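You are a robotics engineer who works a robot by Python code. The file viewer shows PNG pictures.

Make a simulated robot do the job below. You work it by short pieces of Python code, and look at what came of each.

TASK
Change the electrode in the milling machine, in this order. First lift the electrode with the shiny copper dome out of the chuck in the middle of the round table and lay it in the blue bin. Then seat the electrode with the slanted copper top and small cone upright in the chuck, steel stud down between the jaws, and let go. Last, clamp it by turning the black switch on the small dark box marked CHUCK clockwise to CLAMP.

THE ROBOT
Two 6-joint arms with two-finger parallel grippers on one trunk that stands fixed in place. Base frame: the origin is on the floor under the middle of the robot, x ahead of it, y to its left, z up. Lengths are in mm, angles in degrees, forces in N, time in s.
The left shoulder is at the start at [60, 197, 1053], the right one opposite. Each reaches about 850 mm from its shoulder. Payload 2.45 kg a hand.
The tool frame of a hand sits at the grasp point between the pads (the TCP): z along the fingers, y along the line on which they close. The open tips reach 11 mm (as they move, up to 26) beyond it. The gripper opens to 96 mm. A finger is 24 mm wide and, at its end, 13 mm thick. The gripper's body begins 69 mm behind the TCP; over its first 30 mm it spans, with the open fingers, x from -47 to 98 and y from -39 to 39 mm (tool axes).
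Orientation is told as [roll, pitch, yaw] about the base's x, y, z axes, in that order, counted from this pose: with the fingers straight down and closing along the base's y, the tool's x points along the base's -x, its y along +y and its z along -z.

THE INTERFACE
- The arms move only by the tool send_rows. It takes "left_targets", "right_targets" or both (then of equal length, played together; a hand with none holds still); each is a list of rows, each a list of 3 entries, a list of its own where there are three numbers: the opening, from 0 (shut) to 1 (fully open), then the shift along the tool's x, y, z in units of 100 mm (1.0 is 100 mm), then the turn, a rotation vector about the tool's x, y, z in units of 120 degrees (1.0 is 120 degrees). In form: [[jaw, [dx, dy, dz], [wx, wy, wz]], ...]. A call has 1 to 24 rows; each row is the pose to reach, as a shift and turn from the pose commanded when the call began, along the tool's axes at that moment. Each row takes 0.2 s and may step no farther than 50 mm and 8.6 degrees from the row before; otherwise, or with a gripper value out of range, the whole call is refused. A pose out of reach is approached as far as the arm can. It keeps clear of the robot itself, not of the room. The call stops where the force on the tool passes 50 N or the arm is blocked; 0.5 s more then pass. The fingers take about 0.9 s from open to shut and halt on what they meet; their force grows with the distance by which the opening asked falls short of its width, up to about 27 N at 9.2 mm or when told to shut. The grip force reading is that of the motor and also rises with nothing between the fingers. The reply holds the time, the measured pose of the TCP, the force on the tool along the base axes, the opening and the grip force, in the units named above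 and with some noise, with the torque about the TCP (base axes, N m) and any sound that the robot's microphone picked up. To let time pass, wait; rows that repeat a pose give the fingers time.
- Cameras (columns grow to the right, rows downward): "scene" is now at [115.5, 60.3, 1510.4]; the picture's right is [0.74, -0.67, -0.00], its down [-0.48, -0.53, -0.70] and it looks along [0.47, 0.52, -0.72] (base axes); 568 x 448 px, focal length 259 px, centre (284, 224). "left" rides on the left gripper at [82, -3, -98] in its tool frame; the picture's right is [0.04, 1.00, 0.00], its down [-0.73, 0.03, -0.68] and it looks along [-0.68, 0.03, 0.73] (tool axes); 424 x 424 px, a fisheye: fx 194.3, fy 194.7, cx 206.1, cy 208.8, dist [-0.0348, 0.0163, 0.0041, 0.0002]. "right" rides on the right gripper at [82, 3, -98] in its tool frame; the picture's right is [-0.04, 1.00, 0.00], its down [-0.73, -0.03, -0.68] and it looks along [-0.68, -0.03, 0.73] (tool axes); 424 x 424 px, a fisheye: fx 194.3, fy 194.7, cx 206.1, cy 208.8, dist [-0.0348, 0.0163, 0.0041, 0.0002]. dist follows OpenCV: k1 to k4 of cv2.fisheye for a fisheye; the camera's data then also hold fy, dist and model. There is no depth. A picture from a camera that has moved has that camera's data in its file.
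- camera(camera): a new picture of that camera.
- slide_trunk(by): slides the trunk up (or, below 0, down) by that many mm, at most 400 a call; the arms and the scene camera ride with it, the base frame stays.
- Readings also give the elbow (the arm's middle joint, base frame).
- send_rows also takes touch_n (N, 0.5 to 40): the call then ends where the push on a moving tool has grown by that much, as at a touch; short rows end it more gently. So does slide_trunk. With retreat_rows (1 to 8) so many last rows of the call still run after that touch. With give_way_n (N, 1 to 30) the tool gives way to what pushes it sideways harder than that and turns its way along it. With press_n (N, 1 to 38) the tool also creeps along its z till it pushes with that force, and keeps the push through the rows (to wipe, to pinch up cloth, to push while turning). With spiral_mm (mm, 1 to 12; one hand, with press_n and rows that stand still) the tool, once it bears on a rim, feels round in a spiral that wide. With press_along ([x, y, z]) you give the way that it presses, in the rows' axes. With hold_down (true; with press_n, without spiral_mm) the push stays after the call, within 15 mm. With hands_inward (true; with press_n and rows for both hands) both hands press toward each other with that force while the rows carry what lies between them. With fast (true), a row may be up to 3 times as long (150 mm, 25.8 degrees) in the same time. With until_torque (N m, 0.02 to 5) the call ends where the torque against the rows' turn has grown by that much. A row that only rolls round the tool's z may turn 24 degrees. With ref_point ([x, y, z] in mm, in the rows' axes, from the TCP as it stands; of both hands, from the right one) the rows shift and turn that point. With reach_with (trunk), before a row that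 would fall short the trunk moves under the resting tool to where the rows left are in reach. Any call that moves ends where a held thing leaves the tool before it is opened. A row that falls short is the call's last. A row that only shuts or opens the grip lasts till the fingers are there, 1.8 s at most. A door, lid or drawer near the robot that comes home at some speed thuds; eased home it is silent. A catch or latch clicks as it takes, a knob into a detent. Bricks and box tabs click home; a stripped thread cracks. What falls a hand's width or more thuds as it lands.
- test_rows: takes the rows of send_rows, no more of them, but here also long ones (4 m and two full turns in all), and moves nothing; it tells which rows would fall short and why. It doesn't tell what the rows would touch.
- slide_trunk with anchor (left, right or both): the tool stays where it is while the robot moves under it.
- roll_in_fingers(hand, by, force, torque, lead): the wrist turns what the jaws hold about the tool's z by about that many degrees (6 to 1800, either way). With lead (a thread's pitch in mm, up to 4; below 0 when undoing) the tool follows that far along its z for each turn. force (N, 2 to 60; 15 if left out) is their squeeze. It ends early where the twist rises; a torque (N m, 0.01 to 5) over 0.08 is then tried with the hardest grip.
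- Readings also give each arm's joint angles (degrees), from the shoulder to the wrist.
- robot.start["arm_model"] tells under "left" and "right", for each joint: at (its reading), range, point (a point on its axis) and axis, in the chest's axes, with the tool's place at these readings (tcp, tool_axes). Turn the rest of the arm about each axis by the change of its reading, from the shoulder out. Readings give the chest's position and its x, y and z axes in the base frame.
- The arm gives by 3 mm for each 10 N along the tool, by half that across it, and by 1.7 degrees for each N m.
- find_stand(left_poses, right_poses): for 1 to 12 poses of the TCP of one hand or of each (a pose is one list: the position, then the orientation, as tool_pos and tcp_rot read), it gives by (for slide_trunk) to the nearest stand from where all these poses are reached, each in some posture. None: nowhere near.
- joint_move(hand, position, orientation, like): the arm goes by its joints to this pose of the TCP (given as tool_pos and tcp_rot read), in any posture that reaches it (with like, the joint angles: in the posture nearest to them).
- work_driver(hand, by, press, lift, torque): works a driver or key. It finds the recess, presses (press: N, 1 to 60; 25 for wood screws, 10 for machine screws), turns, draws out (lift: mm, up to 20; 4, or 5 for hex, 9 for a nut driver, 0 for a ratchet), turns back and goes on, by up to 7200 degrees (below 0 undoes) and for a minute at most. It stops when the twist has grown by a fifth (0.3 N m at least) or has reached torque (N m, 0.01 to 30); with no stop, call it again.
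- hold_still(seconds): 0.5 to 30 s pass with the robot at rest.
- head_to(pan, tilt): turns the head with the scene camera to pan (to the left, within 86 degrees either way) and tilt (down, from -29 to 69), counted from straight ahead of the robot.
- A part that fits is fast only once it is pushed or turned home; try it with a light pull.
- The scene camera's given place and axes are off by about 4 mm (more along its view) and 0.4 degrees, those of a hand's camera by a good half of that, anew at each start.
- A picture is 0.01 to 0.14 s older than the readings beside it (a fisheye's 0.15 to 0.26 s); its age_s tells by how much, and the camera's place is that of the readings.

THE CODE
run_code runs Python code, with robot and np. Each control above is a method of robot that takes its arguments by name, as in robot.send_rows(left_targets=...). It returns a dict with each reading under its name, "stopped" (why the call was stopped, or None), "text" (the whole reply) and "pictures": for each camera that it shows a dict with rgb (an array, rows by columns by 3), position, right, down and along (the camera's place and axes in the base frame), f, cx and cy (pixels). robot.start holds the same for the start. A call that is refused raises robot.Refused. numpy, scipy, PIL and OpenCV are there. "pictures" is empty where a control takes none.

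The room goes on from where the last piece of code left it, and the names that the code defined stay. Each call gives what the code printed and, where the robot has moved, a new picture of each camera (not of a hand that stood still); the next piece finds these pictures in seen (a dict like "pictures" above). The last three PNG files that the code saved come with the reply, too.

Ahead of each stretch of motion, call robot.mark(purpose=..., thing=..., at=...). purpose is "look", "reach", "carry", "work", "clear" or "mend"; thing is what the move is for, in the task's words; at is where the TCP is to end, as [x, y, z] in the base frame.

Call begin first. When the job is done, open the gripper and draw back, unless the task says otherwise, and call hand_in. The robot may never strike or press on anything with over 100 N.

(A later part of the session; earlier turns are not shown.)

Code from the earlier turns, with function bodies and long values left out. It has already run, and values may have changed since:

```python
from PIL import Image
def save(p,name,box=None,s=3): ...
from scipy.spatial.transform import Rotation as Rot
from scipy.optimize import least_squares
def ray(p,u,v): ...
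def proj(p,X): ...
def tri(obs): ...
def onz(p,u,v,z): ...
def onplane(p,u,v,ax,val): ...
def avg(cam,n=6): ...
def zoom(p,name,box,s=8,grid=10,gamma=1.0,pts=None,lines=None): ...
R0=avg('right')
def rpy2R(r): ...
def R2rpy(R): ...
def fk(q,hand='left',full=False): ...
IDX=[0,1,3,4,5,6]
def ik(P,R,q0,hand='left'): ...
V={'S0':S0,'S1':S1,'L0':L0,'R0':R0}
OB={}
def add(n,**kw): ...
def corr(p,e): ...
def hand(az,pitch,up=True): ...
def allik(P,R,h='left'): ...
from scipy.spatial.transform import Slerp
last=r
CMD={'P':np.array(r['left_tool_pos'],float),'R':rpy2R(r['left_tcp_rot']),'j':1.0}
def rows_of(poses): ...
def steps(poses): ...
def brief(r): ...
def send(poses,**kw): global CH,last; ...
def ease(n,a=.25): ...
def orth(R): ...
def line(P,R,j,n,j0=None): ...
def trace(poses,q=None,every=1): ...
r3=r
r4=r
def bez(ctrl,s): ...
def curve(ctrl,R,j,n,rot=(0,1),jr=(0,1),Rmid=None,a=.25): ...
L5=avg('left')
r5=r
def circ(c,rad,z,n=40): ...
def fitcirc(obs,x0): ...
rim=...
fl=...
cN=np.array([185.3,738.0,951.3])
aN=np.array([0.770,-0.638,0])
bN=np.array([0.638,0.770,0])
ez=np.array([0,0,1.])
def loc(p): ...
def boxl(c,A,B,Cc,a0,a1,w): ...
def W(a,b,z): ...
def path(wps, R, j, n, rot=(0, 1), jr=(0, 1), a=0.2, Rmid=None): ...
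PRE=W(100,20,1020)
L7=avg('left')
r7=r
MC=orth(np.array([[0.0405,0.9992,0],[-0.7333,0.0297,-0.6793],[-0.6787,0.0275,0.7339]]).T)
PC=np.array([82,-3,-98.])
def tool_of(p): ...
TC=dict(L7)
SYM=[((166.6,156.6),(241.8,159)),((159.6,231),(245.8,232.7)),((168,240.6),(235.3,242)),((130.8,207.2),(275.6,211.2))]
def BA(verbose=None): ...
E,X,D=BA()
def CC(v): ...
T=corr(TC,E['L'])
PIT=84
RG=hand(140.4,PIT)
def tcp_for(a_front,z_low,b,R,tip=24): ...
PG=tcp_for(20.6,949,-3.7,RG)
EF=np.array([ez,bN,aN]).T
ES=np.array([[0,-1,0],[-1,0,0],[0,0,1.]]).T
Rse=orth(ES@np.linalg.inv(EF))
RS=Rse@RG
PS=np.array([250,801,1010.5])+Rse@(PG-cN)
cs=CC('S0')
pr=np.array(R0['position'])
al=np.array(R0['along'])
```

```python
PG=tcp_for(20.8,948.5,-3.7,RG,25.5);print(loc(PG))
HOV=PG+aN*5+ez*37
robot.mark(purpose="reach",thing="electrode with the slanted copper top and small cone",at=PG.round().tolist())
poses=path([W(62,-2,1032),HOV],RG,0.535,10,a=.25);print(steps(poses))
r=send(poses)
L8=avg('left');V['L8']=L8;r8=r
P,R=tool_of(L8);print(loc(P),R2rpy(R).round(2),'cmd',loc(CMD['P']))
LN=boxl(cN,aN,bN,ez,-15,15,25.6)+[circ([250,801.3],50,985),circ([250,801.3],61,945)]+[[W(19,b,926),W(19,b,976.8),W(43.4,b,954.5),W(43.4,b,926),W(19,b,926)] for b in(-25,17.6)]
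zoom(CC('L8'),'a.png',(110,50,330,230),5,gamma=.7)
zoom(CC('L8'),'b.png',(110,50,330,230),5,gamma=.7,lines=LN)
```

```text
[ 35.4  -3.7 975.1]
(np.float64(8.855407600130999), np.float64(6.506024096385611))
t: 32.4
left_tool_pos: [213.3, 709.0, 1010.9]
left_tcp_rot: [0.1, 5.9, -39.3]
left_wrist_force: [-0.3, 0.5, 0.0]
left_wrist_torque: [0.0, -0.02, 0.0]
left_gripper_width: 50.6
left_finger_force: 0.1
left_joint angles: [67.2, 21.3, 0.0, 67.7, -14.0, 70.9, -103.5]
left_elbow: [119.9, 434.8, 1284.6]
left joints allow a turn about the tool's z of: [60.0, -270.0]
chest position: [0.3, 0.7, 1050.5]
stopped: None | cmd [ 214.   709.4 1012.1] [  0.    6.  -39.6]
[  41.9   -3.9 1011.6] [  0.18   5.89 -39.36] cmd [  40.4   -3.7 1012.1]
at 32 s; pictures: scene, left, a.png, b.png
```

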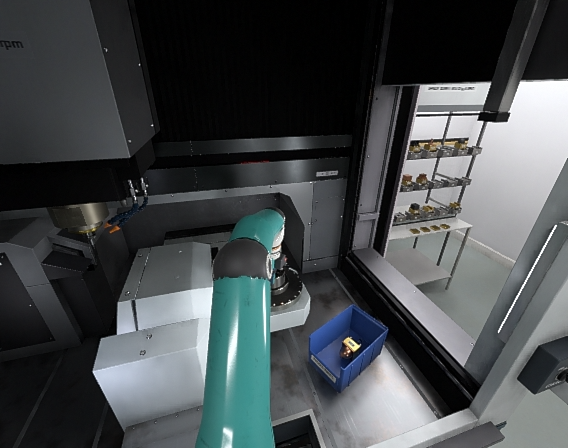

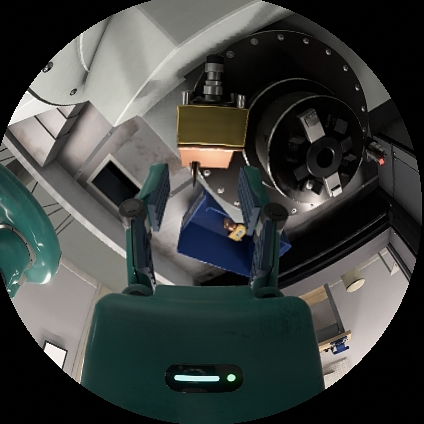

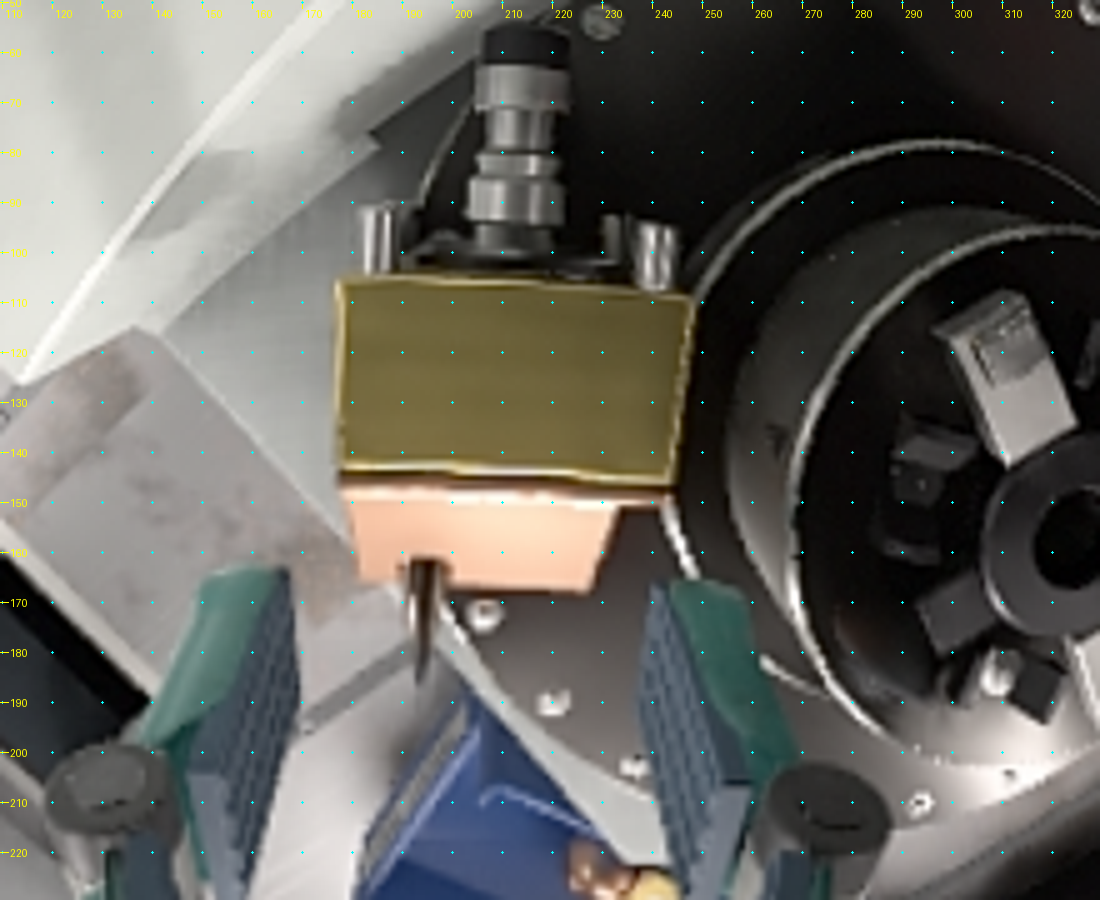

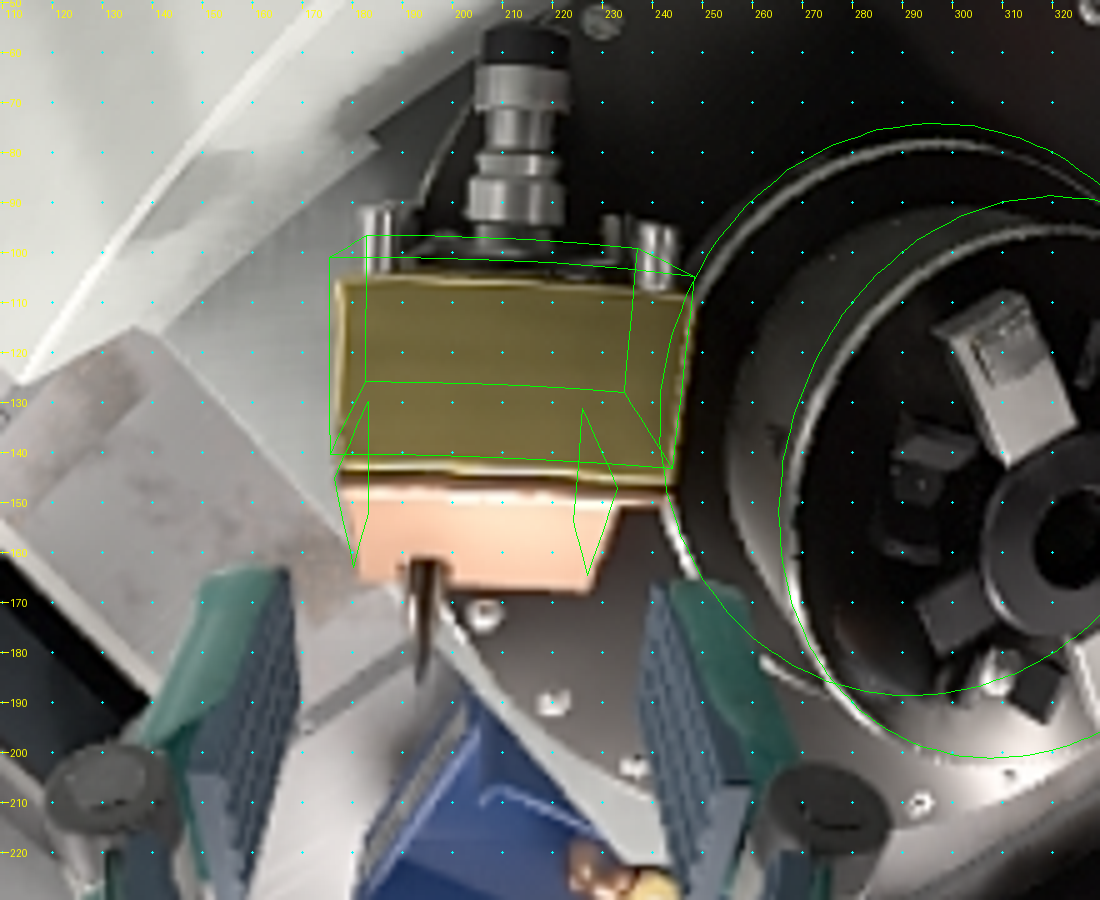

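```python
zoom(L8,'a.png',(260,85,400,215),8,gamma=.55)
zoom(L8,'b.png',(165,45,260,175),9,gamma=.7)
```

```text
at 32 s; pictures: a.png, b.png
```

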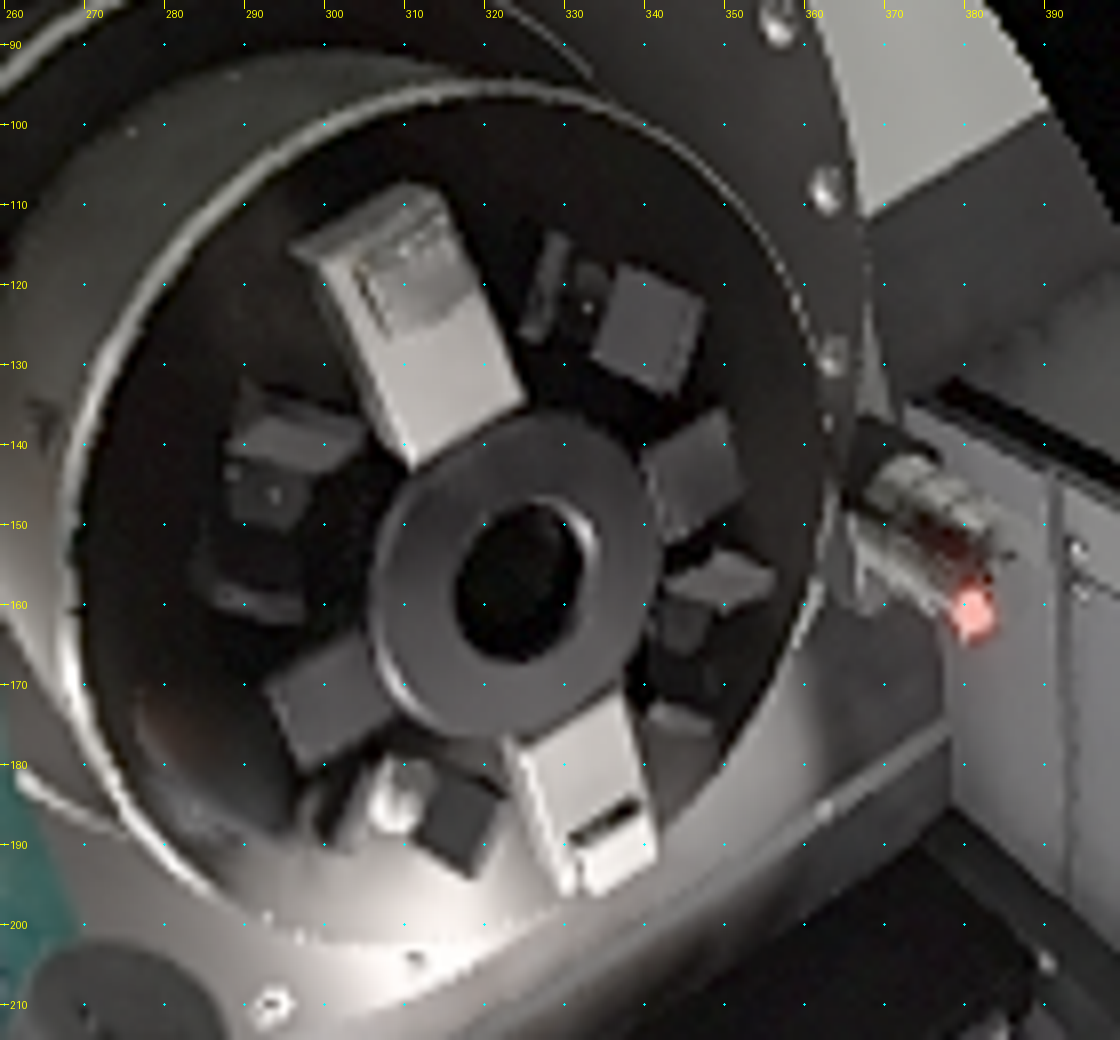

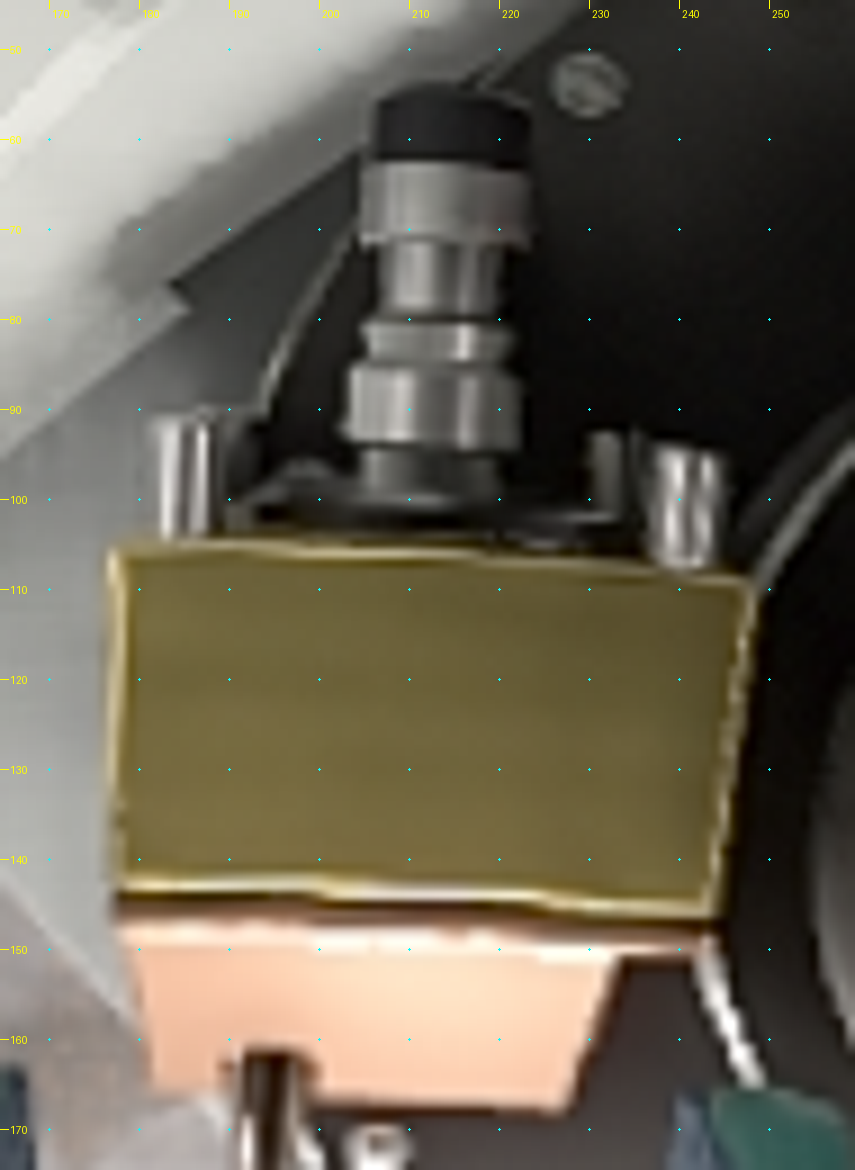

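```python
add('new brass top stud-side near',L8=(176.6,105.2));add('new brass top stud side far',L8=(248.6,108.8))
add('new brass top copper side near',L8=(177,143.3));add('new brass top copper side far',L8=(244.3,146.3))
add('copper slant corner near',L8=(181,166.4));add('copper slant corner far',L8=(227.5,168.2))
add('slant base near',L8=(177.6,148.6));add('slant base far',L8=(233.2,150.6));add('red',L8=(381,161))
add('bore',L8=(324.8,156.8),L7=(274.6,124.3))
add('jaw-x inner front',L8=(311,143.3),L7=(257,116.7));add('jaw-x inner back',L8=(325.4,134.3),L7=(266,110.8))
add('jaw+x inner back',L8=(337,171),L7=(290.6,134.4));add('jaw+x inner front',L8=(324,178),L7=(282.4,140.5))
add('plate far corner',L8=(243.7,151),L7=(210,134.2),L2=(160,276.3),L1=(176.7,197))
E,X,D=BA()
for v in D:print(v,D[v].round(2))
for k in X:
    if k.startswith(('new','copper','slant','plate')):print(k,loc(X[k]))
    if k.startswith(('old','dome','jaw','bore')):print(k,X[k].round(1))
rim['L8']=[(268,152),(272,131),(285,111),(303,99.5),(322,95.5),(345,103),(359,122),(363,146),(360.5,161),(268.5,170),(280,192),(305,202.5)]
fl['L8']=[(252,103),(265,88),(297,78.5),(315,81),(245,157),(263,182)]
print(fitcirc(rim,[250,800,980,45]),fitcirc(fl,[250,800,945,52]))
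```

```text
S [ 1.08  3.07  1.33  0.17  0.37 -0.06]
L [ 1.43  0.71  0.76 -0.09  0.06  0.22]
R [ 0.25  1.46 -1.36 -0.2   0.15  0.12]
S0 [-0.17  0.2  -0.11 -0.01 -0.04  0.  ]
S1 [ 0.05  0.06  0.09 -0.    0.01  0.01]
L0 [ 0.08  0.61 -0.01 -0.05 -0.01  0.04]
R0 [ 0.05  0.24 -0.09 -0.03  0.02  0.02]
L1 [ 0.46  0.59  0.56 -0.05  0.01  0.02]
L2 [ 0.3   1.04 -0.26 -0.03  0.03  0.  ]
L3 [-0.16 -0.55  0.14  0.03 -0.01 -0.  ]
L4 [ 0. -0. -0. -0.  0. -0.]
L5 [ 0. -0. -0. -0. -0. -0.]
S6 [ 0.19 -0.08  0.05  0.02  0.05 -0.01]
L7 [ 0.17 -0.76 -0.06  0.05 -0.   -0.02]
L8 [-0.4  -0.64 -0.27  0.03 -0.02 -0.01]
dome center [ 250.2  800.3 1037. ]
old brass top front-left [ 224.9  774.9 1028.5]
old brass top front-right [ 276.   774.9 1026.6]
old brass bot front-left [225.2 774.8 998. ]
old brass bot front-right [275.3 774.7 997.4]
new brass top stud-side near [-13.8 -24.7 978.7]
new brass top copper side near [ 14.9 -24.9 979. ]
new brass top copper side far [ 15.5  25.5 978.4]
new brass top stud side far [-14.   25.6 978.1]
new brass bottom stud-side near [-15.8 -23.6 925.8]
new brass bottom copper-side near [ 11.8 -20.4 921.5]
copper slant corner near [ 43.7 -24.7 957.3]
copper slant corner far [ 44.2  17.6 957.4]
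copper bottom near [ 43.4 -24.2 931.5]
old copper top back-left [ 224.3  826.9 1028.5]
old copper top back-right [ 276.3  827.8 1028.2]
slant base near [ 18.8 -24.5 979.7]
slant base far [ 19.3  17.4 978.8]
jaw+x ridge front-out [289.7 796.4 995.7]
jaw-x ridge front-out [210.7 796.5 996.1]
jaw+x base front-out [291.6 794.9 988.3]
jaw-x base front-out [209.6 794.2 990. ]
bore [250.3 800.4 992.9]
jaw-x inner front [233.2 792.9 992.4]
jaw-x inner back [232.6 807.1 993.3]
jaw+x inner back [268.8 806.8 993.6]
jaw+x inner front [268.7 793.2 992.4]
plate far corner [ 19.   25.4 978.2]
(array([250.2, 800.1, 987.9,  48. ]), array([ 0.5,  0.1, -0.6, -1.1, -1.1, -0.5,  2.4, -0.3,  0.5,  0.1, -1.4,
       -1.6, -0.9,  1. ,  1.3,  1.8,  0.7,  0. , -0.8, -0.2, -0.3,  0.2,
       -1.3, -0.2,  0.5,  1.5,  2. ,  1.6,  1.5, -2.2, -0.7, -0. , -0.2,
       -1.2, -1.2, -0.8, -0.9, -0.1,  0.7,  0.1,  0.6,  0.2])) (array([250.5, 799.9, 947.8,  60.3]), array([ 1. , -0.1, -0.2,  0.4, -0.2, -0.1, -0.1, -1.4, -1.3, -1.5,  0.4,
        0.9,  0.2, -1. ,  0.6, -3.5, -0.5,  2.6,  1.3,  1.2,  1.6,  2.3,
       -0. , -0.5,  0.1, -1.4, -0.4, -0.4,  0.1]))
at 32 s; pictures: none, as the robot has not moved
```

```python
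PG=tcp_for(20.6,951.0,-3.3,RG,25.5);print(loc(PG))
r=send(path([PG+aN*1.5+ez*12,PG],RG,0.535,8),touch_n=4)
L9=avg('left');V['L9']=L9;r9=r
P,R=tool_of(L9);print(loc(P),loc(r['left_tool_pos']),R2rpy(R).round(2),'cmd',loc(CMD['P']))
cN=W(0.6,0.35,953.0)
LN=boxl(cN,aN,bN,ez,-15,15,25.6)+[circ([250.3,800.3],49,988),circ([250.3,800.3],61,948)]+[[W(18.5,b,927.5),W(18.5,b,978.6),W(43.4,b,957.3),W(43.4,b,927.5),W(18.5,b,927.5)] for b in(-25,17.2)]
zoom(CC('L9'),'a.png',(110,50,330,230),5,gamma=.7,lines=LN)
```

```text
[ 35.2  -3.3 977.6]
t: 34.5
left_tool_pos: [209.6, 712.8, 975.8]
left_tcp_rot: [0.1, 6.0, -39.3]
left_wrist_force: [0.2, -0.8, 0.0]
left_wrist_torque: [0.02, 0.01, 0.03]
left_gripper_width: 50.6
left_finger_force: 0.1
left_joint angles: [68.3, 23.3, 0.0, 70.9, -14.2, 65.6, -103.2]
left_elbow: [122.5, 442.7, 1274.0]
left joints allow a turn about the tool's z of: [60.0, -270.0]
chest position: [0.3, 0.7, 1050.5]
stopped: None | cmd [210.3 713.  977.6] [  0.    6.  -39.6]
[ 35.5  -3.6 976. ] [ 34.8  -3.9 975.8] [  0.1    5.92 -39.22] cmd [ 35.2  -3.3 977.6]
at 34 s; pictures: scene, left, a.png
```

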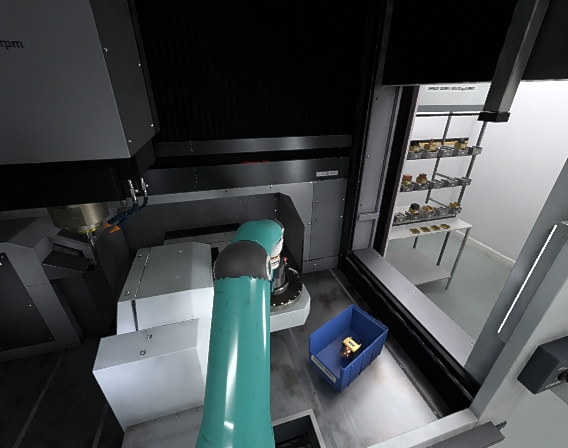

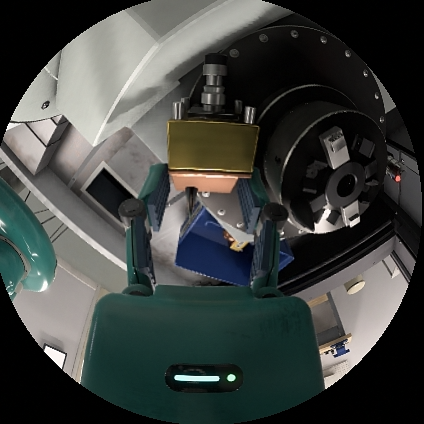

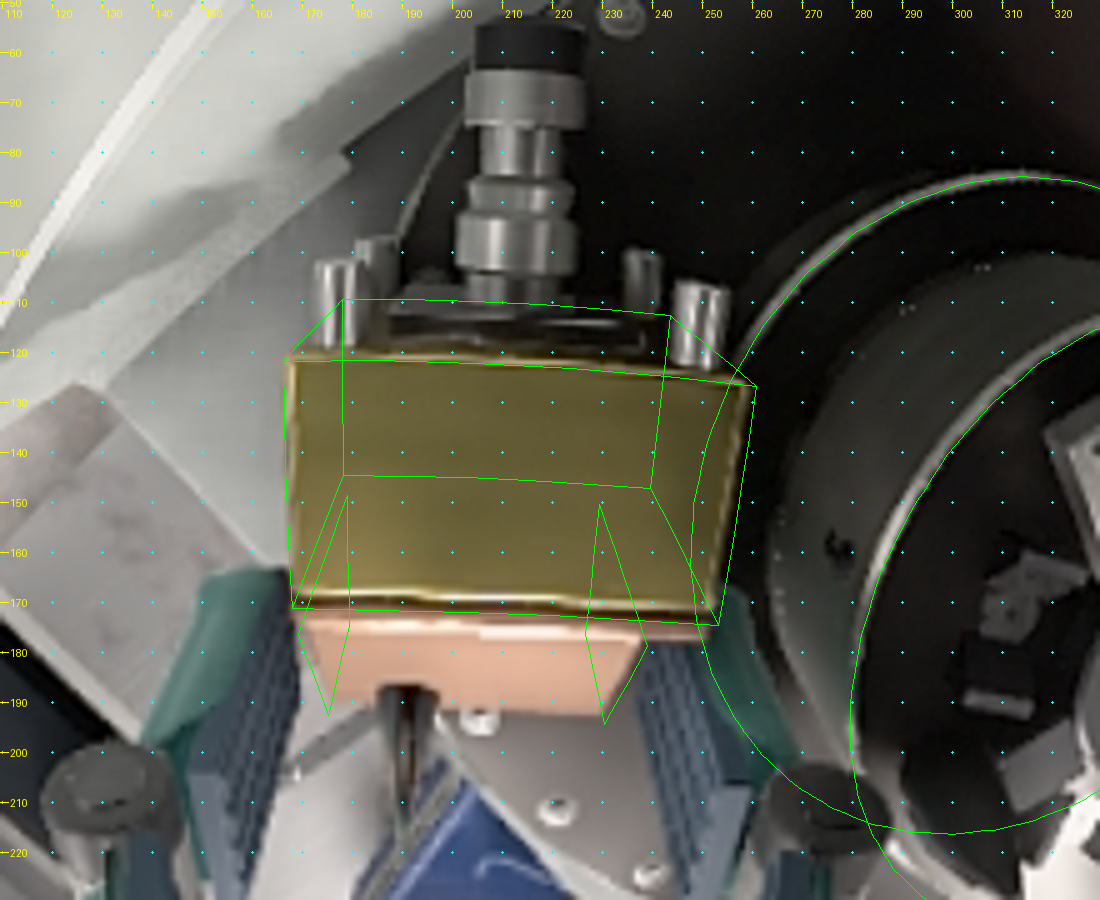

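```python
r=send([(CMD['P']-aN*1.0,RG,0.0)])
L10=avg('left');V['L10']=L10;r10=r
P,R=tool_of(L10);print(loc(P),loc(r['left_tool_pos']),R2rpy(R).round(2),'cmd',loc(CMD['P']))
zoom(CC('L10'),'a.png',(110,40,330,230),5,gamma=.7,lines=LN)
```

```text
t: 35.5
left_tool_pos: [209.3, 713.7, 976.6]
left_tcp_rot: [0.1, 5.9, -39.4]
left_wrist_force: [-0.5, 0.0, -0.8]
left_wrist_torque: [-0.19, 0.12, 0.0]
left_gripper_width: 42.5
left_finger_force: 26.9
left_joint angles: [68.4, 23.5, 0.0, 70.5, -14.1, 65.8, -103.5]
left_elbow: [122.4, 440.5, 1274.1]
left joints allow a turn about the tool's z of: [60.0, -270.0]
chest position: [0.2, 0.7, 1050.5]
stopped: None | cmd [209.5 713.6 977.6] [  0.    6.  -39.6]
[ 34.7  -3.8 976.4] [ 33.4  -3.7 976.6] [  0.08   6.16 -39.41] cmd [ 33.6  -3.6 977.6]
at 36 s; pictures: scene, left, a.png
```

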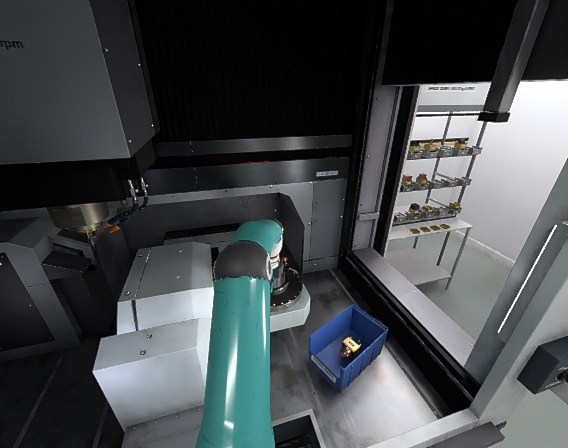

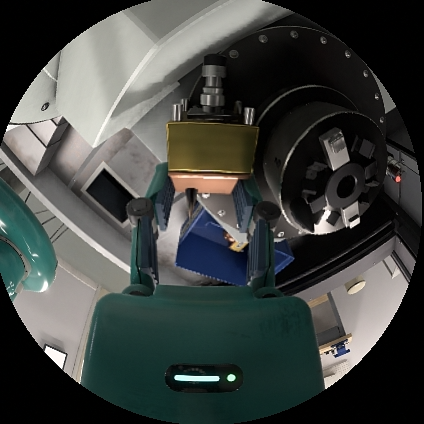

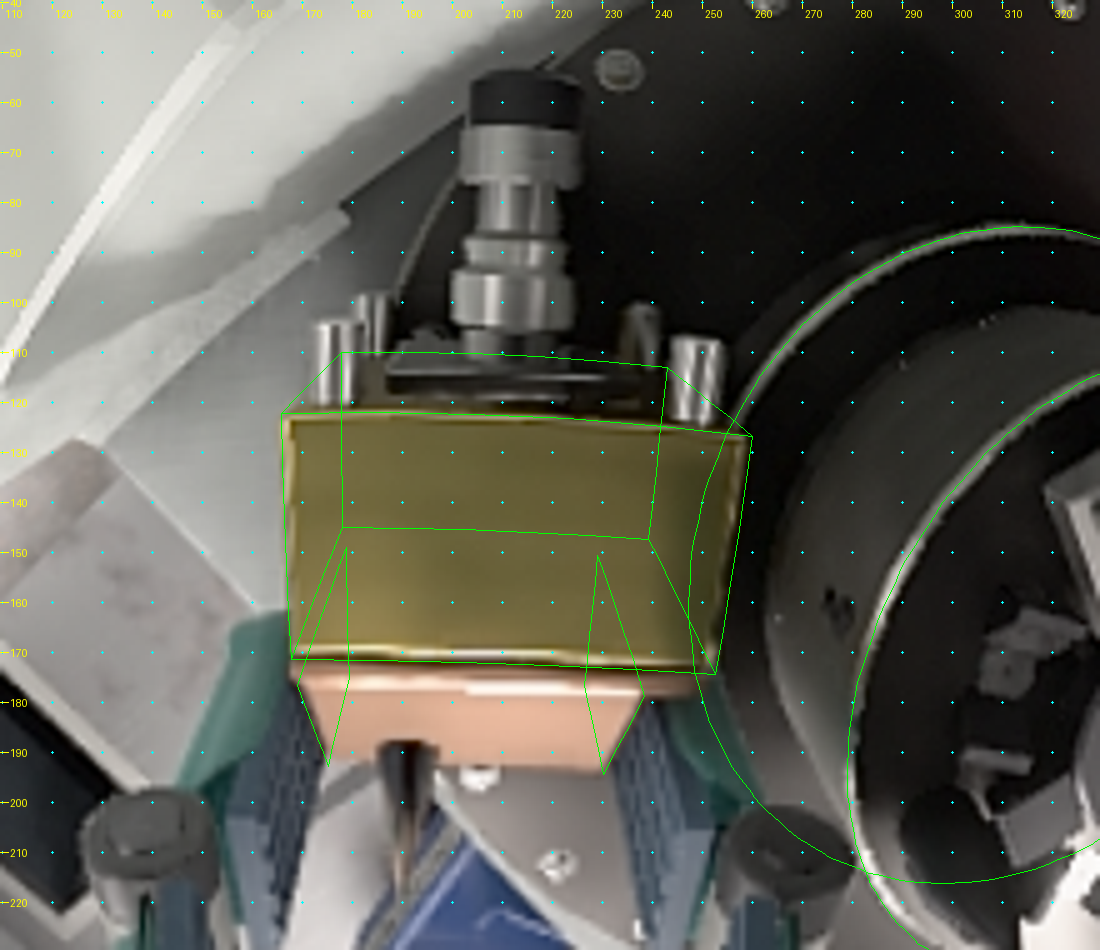

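```python
robot.mark(purpose="carry",thing="electrode with the slanted copper top and small cone",at=[254,778,1100])
r=send(line(CMD['P']+ez*18-bN*1,RG,0.0,4))
L11=avg('left');V['L11']=L11;r11=r
a=np.asarray(L10['rgb'])[40:215,150:275];b=np.asarray(L11['rgb'])[40:215,150:275]
Image.fromarray((255*(np.hstack([a,b])/255)**.7).astype(np.uint8)).resize((1250,875),Image.BICUBIC).save('a.png')
```

```text
t: 37.0
left_tool_pos: [208.4, 713.1, 992.6]
left_tcp_rot: [0.0, 5.4, -39.3]
left_wrist_force: [0.8, 0.0, -10.9]
left_wrist_torque: [-0.19, -0.18, -0.02]
left_gripper_width: 42.5
left_finger_force: 26.7
left_joint angles: [68.6, 22.4, 0.0, 68.9, -13.2, 68.7, -104.5]
left_elbow: [117.6, 438.0, 1281.6]
left joints allow a turn about the tool's z of: [60.0, -270.0]
chest position: [0.5, 0.8, 1051.4]
stopped: None | cmd [208.9 712.9 995.6] [  0.    6.  -39.6]
at 37 s; pictures: scene, left, a.png
```

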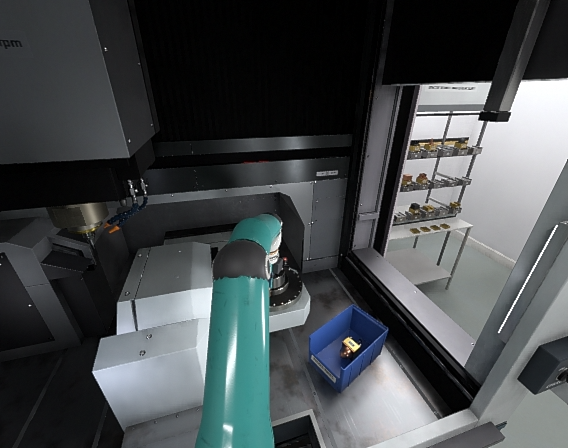

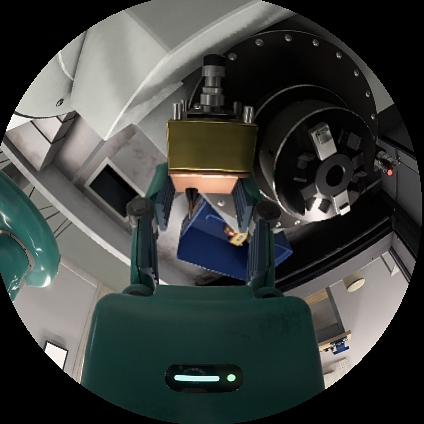

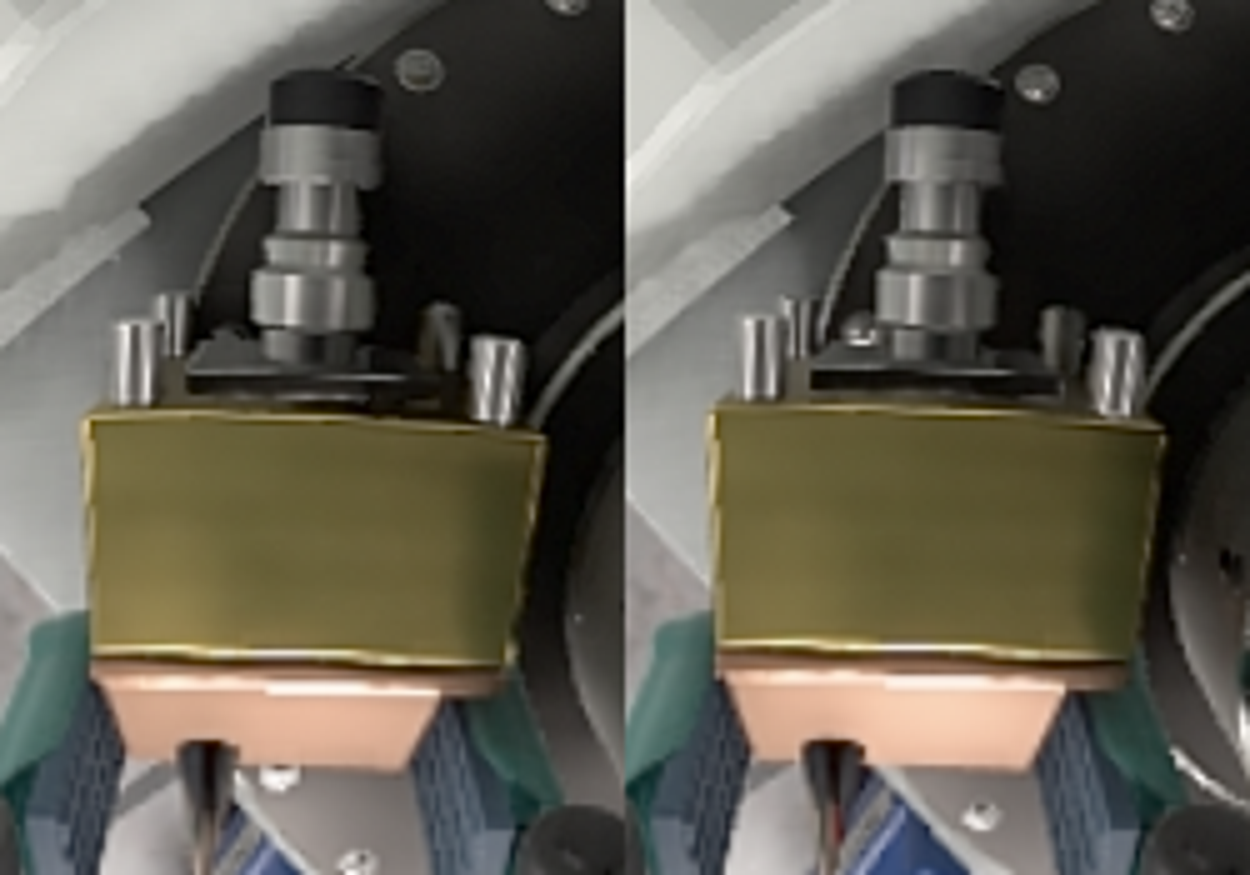

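```python
Pg,Rg=tool_of(L10)
eC=Rg.T@(cN-Pg);eR=Rg.T@np.array([ez,bN,aN]).T   # electrode in the tool: up, b, axis
print(eC.round(1),eR.round(3))
RS=hand(90,6,False);SEAT=np.array([250.3,800.4,1012.7]);PS=SEAT-RS@eC;print('seat TCP',PS.round(1))
PRES=PS+[0,0,38+24]
def sweep(n=24):
    ctrl=[CMD['P'],CMD['P']+[0,-5,95],[225,690,1140],PRES+[0,-25,15],PRES];out=[]
    for s in ease(n,.14):
        u=np.clip((s-.06)/.94,0,1)
        az=140.4+129.6*(1-(1-u)**1.45);pt=84+90*u**1.6
        out.append((bez(ctrl,s),hand(az,pt),0.0))
    return out
poses=sweep();print(steps(poses));trace(poses)
pts=[eC+eR@[i*25.6,j*25.6,k] for i in(-1,1) for j in(-1,1) for k in(-25,19,43)]+[eC+eR@[0,0,-58]]+[np.array([x,y,z]) for x,z in((70,-80),(108,-100)) for y in(-18,14)]+[np.array([x,y,26]) for x in(-12,12) for y in(-35,35)]
for i,(P,R,j) in enumerate(poses):
    Wp=np.array([P+R@p for p in pts]);rad=np.linalg.norm(Wp[:,:2]-SEAT[:2],axis=1)
    cl=np.hypot(np.maximum(rad-50,0),np.maximum(Wp[:,2]-997,0)).min()
    print(i,'chuck clear %.0f'%cl,'min z %.0f'%Wp[:,2].min(),'min x',Wp[Wp[:,0].argmin()].round())
print(tri([(CC('L7'),265,59),(CC('L4'),129.5,151.5),(CC('L2'),117.5,121.8)]))
print(robot.test_rows(left_targets=rows_of(poses))['text'])
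```

```text
[31.9  3.9 27. ] [[ 0.107 -0.004 -0.994]
 [ 0.001  1.    -0.004]
 [-0.994  0.001 -0.107]]
seat TCP [ 254.2  776.9 1047.3]
(np.float64(15.676018471493594), np.float64(9.430961513361114))
0 [209. 713. 998.] [  68.   22.   69.  -14.   69. -104.] e0.0 elb [ 120.  439. 1281.] wr [ 227.  698. 1219.]
1 [ 209.  712. 1006.] [  68.   22.   68.  -14.   70. -104.] e0.0 elb [ 119.  437. 1283.] wr [ 227.  697. 1227.]
2 [ 209.  711. 1021.] [  68.   21.   66.  -14.   73. -103.] e0.0 elb [ 119.  435. 1285.] wr [ 228.  697. 1241.]
3 [ 210.  710. 1036.] [ 67.  22.  62. -13.  77. -94.] e0.0 elb [ 120.  436. 1284.] wr [ 227.  701. 1257.]
4 [ 211.  709. 1051.] [ 68.  22.  59. -11.  81. -86.] e0.0 elb [ 119.  437. 1282.] wr [ 224.  705. 1272.]
5 [ 213.  708. 1063.] [ 69.  22.  56.  -8.  84. -79.] e0.0 elb [ 118.  438. 1282.] wr [ 217.  707. 1285.]
6 [ 215.  708. 1075.] [ 69.  21.  54.  -5.  85. -72.] e0.0 elb [ 115.  437. 1284.] wr [ 209.  708. 1297.]
7 [ 217.  708. 1085.] [ 70.  20.  54.  -2.  84. -64.] e0.0 elb [ 110.  433. 1288.] wr [ 199.  706. 1306.]
8 [ 220.  709. 1094.] [ 71.  18.  56.   1.  82. -58.] e0.0 elb [ 105.  427. 1296.] wr [ 190.  701. 1313.]
9 [ 223.  711. 1102.] [ 72.  16.  59.   3.  78. -51.] e0.0 elb [  99.  418. 1305.] wr [ 180.  693. 1318.]
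10 [ 226.  714. 1108.] [ 73.  13.  64.   6.  72. -45.] e0.0 elb [  93.  406. 1316.] wr [ 173.  682. 1321.]
11 [ 229.  717. 1113.] [ 73.  10.  69.   7.  65. -39.] e0.0 elb [  87.  393. 1326.] wr [ 167.  668. 1320.]
12 [ 232.  721. 1117.] [ 73.   7.  75.   8.  57. -33.] e0.0 elb [  83.  379. 1336.] wr [ 165.  653. 1317.]
13 [ 236.  726. 1119.] [ 72.   4.  81.   7.  48. -26.] e0.0 elb [  79.  365. 1345.] wr [ 166.  637. 1310.]
14 [ 239.  731. 1121.] [ 71.   2.  86.   4.  38. -18.] e0.0 elb [  76.  354. 1351.] wr [ 170.  620. 1300.]
15 [ 242.  737. 1121.] [69.  0. 92. -4. 28. -6.] e0.0 elb [  74.  345. 1355.] wr [ 178.  604. 1287.]
16 [ 245.  743. 1121.] [ 66.  -0.  97. -22.  19.  17.] e0.0 elb [  73.  341. 1357.] wr [ 189.  590. 1271.]
17 [ 248.  750. 1120.] [ 64.  -0. 101. -64.  14.  62.] e0.0 elb [  75.  342. 1357.] wr [ 201.  577. 1251.]
18 [ 250.  756. 1118.] [  62.    1.  104. -104.   20.  104.] e0.0 elb [  80.  347. 1354.] wr [ 215.  567. 1229.]
19 [ 252.  763. 1116.] [  60.    3.  107. -122.   29.  125.] e0.0 elb [  88.  357. 1348.] wr [ 230.  561. 1203.]
20 [ 253.  769. 1113.] [  58.    7.  109. -132.   40.  137.] e0.0 elb [  99.  370. 1340.] wr [ 242.  557. 1176.]
21 [ 254.  774. 1111.] [  58.   10.  110. -137.   49.  143.] e0.0 elb [ 109.  382. 1331.] wr [ 251.  556. 1151.]
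22 [ 254.  776. 1110.] [  58.   12.  110. -140.   54.  146.] e0.0 elb [ 114.  389. 1325.] wr [ 254.  556. 1137.]
23 [ 254.  777. 1109.] [  58.   12.  110. -141.   56.  147.] e0.0 elb [ 116.  391. 1323.] wr [ 254.  557. 1133.]
0 chuck clear 10 min z 949 min x [ 123.  761. 1109.]
1 chuck clear 10 min z 957 min x [ 123.  760. 1117.]
2 chuck clear 11 min z 971 min x [ 122.  756. 1131.]
3 chuck clear 20 min z 986 min x [ 115.  741. 1145.]
4 chuck clear 21 min z 999 min x [ 109.  725. 1157.]
5 chuck clear 26 min z 1009 min x [ 105.  709. 1166.]
6 chuck clear 35 min z 1018 min x [ 104.  693. 1172.]
7 chuck clear 44 min z 1026 min x [ 101.  708. 1176.]
8 chuck clear 52 min z 1032 min x [  99.  691. 1178.]
9 chuck clear 58 min z 1036 min x [ 101.  674. 1177.]
10 chuck clear 63 min z 1040 min x [ 106.  658. 1174.]
11 chuck clear 67 min z 1042 min x [ 113.  644. 1168.]
12 chuck clear 65 min z 1043 min x [ 123.  631. 1160.]
13 chuck clear 60 min z 1044 min x [ 136.  621. 1150.]
14 chuck clear 54 min z 1041 min x [ 150.  614. 1138.]
15 chuck clear 50 min z 1037 min x [ 166.  610. 1124.]
16 chuck clear 47 min z 1032 min x [ 181.  610. 1109.]
17 chuck clear 41 min z 1028 min x [ 197.  614. 1092.]
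18 chuck clear 29 min z 1024 min x [ 211.  621. 1074.]
19 chuck clear 24 min z 1021 min x [ 219.  786. 1095.]
20 chuck clear 21 min z 1018 min x [ 220.  792. 1095.]
21 chuck clear 20 min z 1017 min x [ 219.  798. 1095.]
22 chuck clear 20 min z 1015 min x [ 219.  801. 1095.]
23 chuck clear 20 min z 1012 min x [ 219.  804. 1118.]
(array([137.9, 922. , 972.7]), [array([-0.1,  0.1]), array([ 0.4, -0. ]), array([-0.5, -0.2])])
every row is in reach
at 37 s; pictures: scene
```

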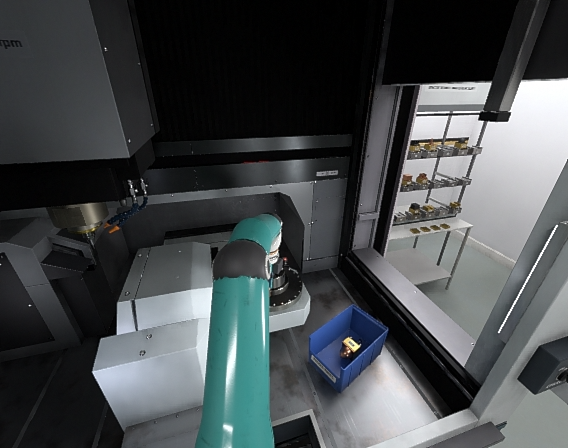

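```python
def wrist_path(ctrl,qa,qb,j,n,delay=.08,a=.12,jr=(0,1),pw=(1,1,1),mmdeg=2.5):
    ss=np.linspace(0,1,61);Ps=[];Rs=[];Qs=[];q=np.array(qa,float)
    for s in ss:
        P=bez(ctrl,s);u=np.clip((s-delay)/(1-delay),0,1)
        for k,i in enumerate((4,5,6)): q[i]=qa[i]+(qb[i]-qa[i])*u**pw[k]
        def f(x):
            qq=q.copy();qq[[0,1,3]]=x;return fk(qq)[0]-P
        q[[0,1,3]]=least_squares(f,q[[0,1,3]]).x
        Ps.append(P);Rs.append(orth(fk(q)[1]));Qs.append(q.copy())
    d=[np.hypot(np.linalg.norm(Ps[i+1]-Ps[i])/mmdeg,np.degrees(Rot.from_matrix(Rs[i].T@Rs[i+1]).magnitude())) for i in range(60)]
    L=np.r_[0,np.cumsum(d)];L/=L[-1];sl=Slerp(ss,Rot.from_matrix(Rs));out=[];qs=[]
    for e in ease(n,a):
        s=float(np.interp(e,L,ss));k=np.clip((e-jr[0])/(jr[1]-jr[0]),0,1)
        out.append((bez(ctrl,s),sl(s).as_matrix(),CMD['j']+(j-CMD['j'])*k));qs.append([np.interp(s,ss,np.array(Qs)[:,i]) for i in IDX])
    return out,np.array(qs)
qa,_=ik(CMD['P'],CMD['R'],last['left_joint angles']);qb,e=ik(PRES,RS,[58,13,0,110,38,-56,-32]);print(qa.round(),qb.round(),e)
poses,qs=wrist_path([CMD['P'],CMD['P']+[-3,-5,95],[225,690,1135],PRES+[0,-25,12],PRES],qa,qb,0.0,24,a=.1,pw=(1,1.15,.9))
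print(steps(poses))
for i,(P,R,j) in enumerate(poses):
    Wp=np.array([P+R@p for p in pts]);rad=np.linalg.norm(Wp[:,:2]-SEAT[:2],axis=1)
    cl=np.hypot(np.maximum(rad-50,0),np.maximum(Wp[:,2]-997,0)).min()
    print(i,P.round(),qs[i].round(),'jaw tilt %.0f'%np.degrees(np.arcsin(R[2,1])),'clear %.0f'%cl,'min z %.0f'%Wp[:,2].min(),'min x',Wp[Wp[:,0].argmin()].round())
print(robot.test_rows(left_targets=rows_of(poses)))
```

```text
[  68.   22.    0.   69.  -14.   69. -104.] [ 58.  12.   0. 110.  39. -56. -33.] 5.0267290198590494e-14
(np.float64(16.21210850767521), np.float64(7.4015779227168945))
0 [209. 713. 999.] [  68.   22.   69.  -14.   69. -104.] jaw tilt 0 clear 10 min z 950 min x [ 122.  760. 1110.]
1 [ 209.  712. 1013.] [  68.   20.   70.  -14.   69. -104.] jaw tilt 2 clear 10 min z 963 min x [ 121.  757. 1124.]
2 [ 209.  711. 1029.] [  68.   18.   71.  -13.   67. -102.] jaw tilt 4 clear 14 min z 978 min x [ 117.  749. 1138.]
3 [ 209.  710. 1040.] [ 69.  15.  74. -11.  64. -99.] jaw tilt 8 clear 12 min z 987 min x [ 108.  736. 1145.]
4 [ 210.  709. 1051.] [ 69.  12.  77.  -9.  60. -95.] jaw tilt 12 clear 16 min z 995 min x [ 101.  722. 1150.]
5 [ 212.  708. 1062.] [ 70.   9.  80.  -7.  55. -92.] jaw tilt 16 clear 26 min z 1003 min x [  95.  708. 1153.]
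6 [ 213.  708. 1071.] [ 71.   6.  84.  -4.  51. -88.] jaw tilt 20 clear 37 min z 1010 min x [  90.  695. 1153.]
7 [ 215.  708. 1080.] [ 71.   4.  87.  -2.  46. -85.] jaw tilt 24 clear 48 min z 1015 min x [  88.  681. 1152.]
8 [ 218.  709. 1088.] [ 72.   1.  91.   1.  40. -82.] jaw tilt 27 clear 54 min z 1021 min x [  88.  668. 1148.]
9 [ 220.  710. 1096.] [ 72.  -1.  94.   3.  35. -78.] jaw tilt 29 clear 58 min z 1025 min x [  88.  684. 1158.]
10 [ 223.  712. 1102.] [ 72.  -2.  97.   6.  29. -75.] jaw tilt 31 clear 55 min z 1029 min x [  89.  673. 1151.]
11 [ 226.  715. 1107.] [ 72.  -3. 101.   8.  22. -71.] jaw tilt 32 clear 52 min z 1032 min x [  92.  663. 1142.]
12 [ 229.  718. 1111.] [ 71.  -4. 103.  11.  16. -68.] jaw tilt 32 clear 48 min z 1035 min x [  98.  654. 1132.]
13 [ 233.  722. 1115.] [ 71.  -5. 106.  14.  10. -64.] jaw tilt 31 clear 45 min z 1037 min x [ 105.  647. 1121.]
14 [ 236.  727. 1117.] [ 70.  -5. 108.  16.   3. -61.] jaw tilt 29 clear 43 min z 1039 min x [ 115.  642. 1109.]
15 [ 240.  733. 1118.] [ 69.  -4. 110.  19.  -4. -57.] jaw tilt 26 clear 44 min z 1037 min x [ 127.  639. 1096.]
16 [ 243.  739. 1119.] [ 68.  -3. 112.  22. -11. -54.] jaw tilt 23 clear 43 min z 1034 min x [ 141.  637. 1083.]
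17 [ 246.  745. 1118.] [ 66.  -1. 113.  25. -18. -50.] jaw tilt 19 clear 35 min z 1030 min x [ 156.  638. 1071.]
18 [ 249.  752. 1117.] [ 65.   1. 113.  27. -26. -47.] jaw tilt 16 clear 30 min z 1027 min x [ 173.  640. 1058.]
19 [ 251.  759. 1116.] [ 63.   3. 113.  30. -33. -43.] jaw tilt 12 clear 26 min z 1023 min x [ 190.  644. 1046.]
20 [ 253.  766. 1114.] [ 61.   6. 113.  33. -41. -40.] jaw tilt 8 clear 23 min z 1020 min x [ 208.  650. 1034.]
21 [ 254.  772. 1111.] [ 59.   9. 112.  36. -49. -36.] jaw tilt 4 clear 21 min z 1018 min x [ 220.  798. 1098.]
22 [ 254.  776. 1110.] [ 58.  11. 110.  38. -54. -34.] jaw tilt 1 clear 20 min z 1014 min x [ 219.  801. 1095.]
23 [ 254.  777. 1109.] [ 58.  12. 110.  39. -56. -33.] jaw tilt -0 clear 20 min z 1012 min x [ 219.  804. 1118.]
{'stopped': None, 'text': 'every row is in reach', 'every row is in reach': '', 'pictures': {}}
at 37 s; pictures: scene
```

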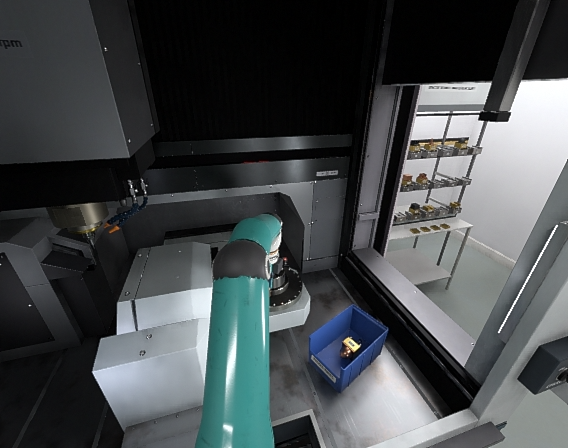

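```python
print('trunnion top if at y=640/700',onplane(CC('S6'),213,278,1,640),onplane(CC('S6'),213,278,1,700),onplane(CC('S6'),208,238,1,960))
assert onplane(CC('S6'),208,238,1,960)[2]<1085
poses,qs=wrist_path([CMD['P'],CMD['P']+[-3,-6,105],[230,690,1138],PRES+[0,-25,12],PRES],qa,qb,0.0,24,a=.12,delay=.11,pw=(1,1.15,.9))
print(steps(poses))
robot.mark(purpose="carry",thing="electrode with the slanted copper top and small cone",at=PS.round().tolist())
r=send(poses)
L12=avg('left');V['L12']=L12;r12=r
P,R=tool_of(L12);print(P.round(1),R2rpy(R).round(2))
CHK=[circ(SEAT,48.5,988),circ(SEAT,18,993),circ(SEAT,8,993)]
def emodel(P,R):
    c=P+R@eC;M=R@eR;u,b,a=M.T;t=np.linspace(0,2*np.pi,17)
    return boxl(c,a,b,u,-15,15,25.4)+[[c+a*k+(u*np.cos(x)+b*np.sin(x))*7.5 for x in t] for k in(-57,-50,-27)]
zoom(CC('L12'),'a.png',(110,0,330,200),5,gamma=.6)
zoom(CC('L12'),'b.png',(110,0,330,200),5,gamma=.6,lines=CHK+emodel(P,R))
```

```text
trunnion top if at y=640/700 [  64.4  640.  1116.5] [  61.9  700.  1070.9] [  54.5  960.  1057.3]
(np.float64(18.476314136732228), np.float64(7.7469528736630675))
t: 42.4
left_tool_pos: [253.6, 778.3, 1105.7]
left_tcp_rot: [-1.8, -83.6, 91.9]
left_wrist_force: [0.0, -0.1, -12.6]
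left_wrist_torque: [-0.33, -0.02, 0.03]
left_gripper_width: 42.5
left_finger_force: 26.9
left_joint angles: [58.1, 12.2, 0.0, 109.9, 38.8, -55.1, -32.9]
left_elbow: [117.1, 389.6, 1320.1]
left joints allow a turn about the tool's z of: [140.0, -200.0]
chest position: [0.6, 0.8, 1051.4]
stopped: None | cmd [ 254.2  776.9 1109.3] [  0. -84.  90.]
[ 255.6  779.3 1106.8] [ -1.53 -83.66  91.62]
at 42 s; pictures: scene, left, a.png, b.png
```

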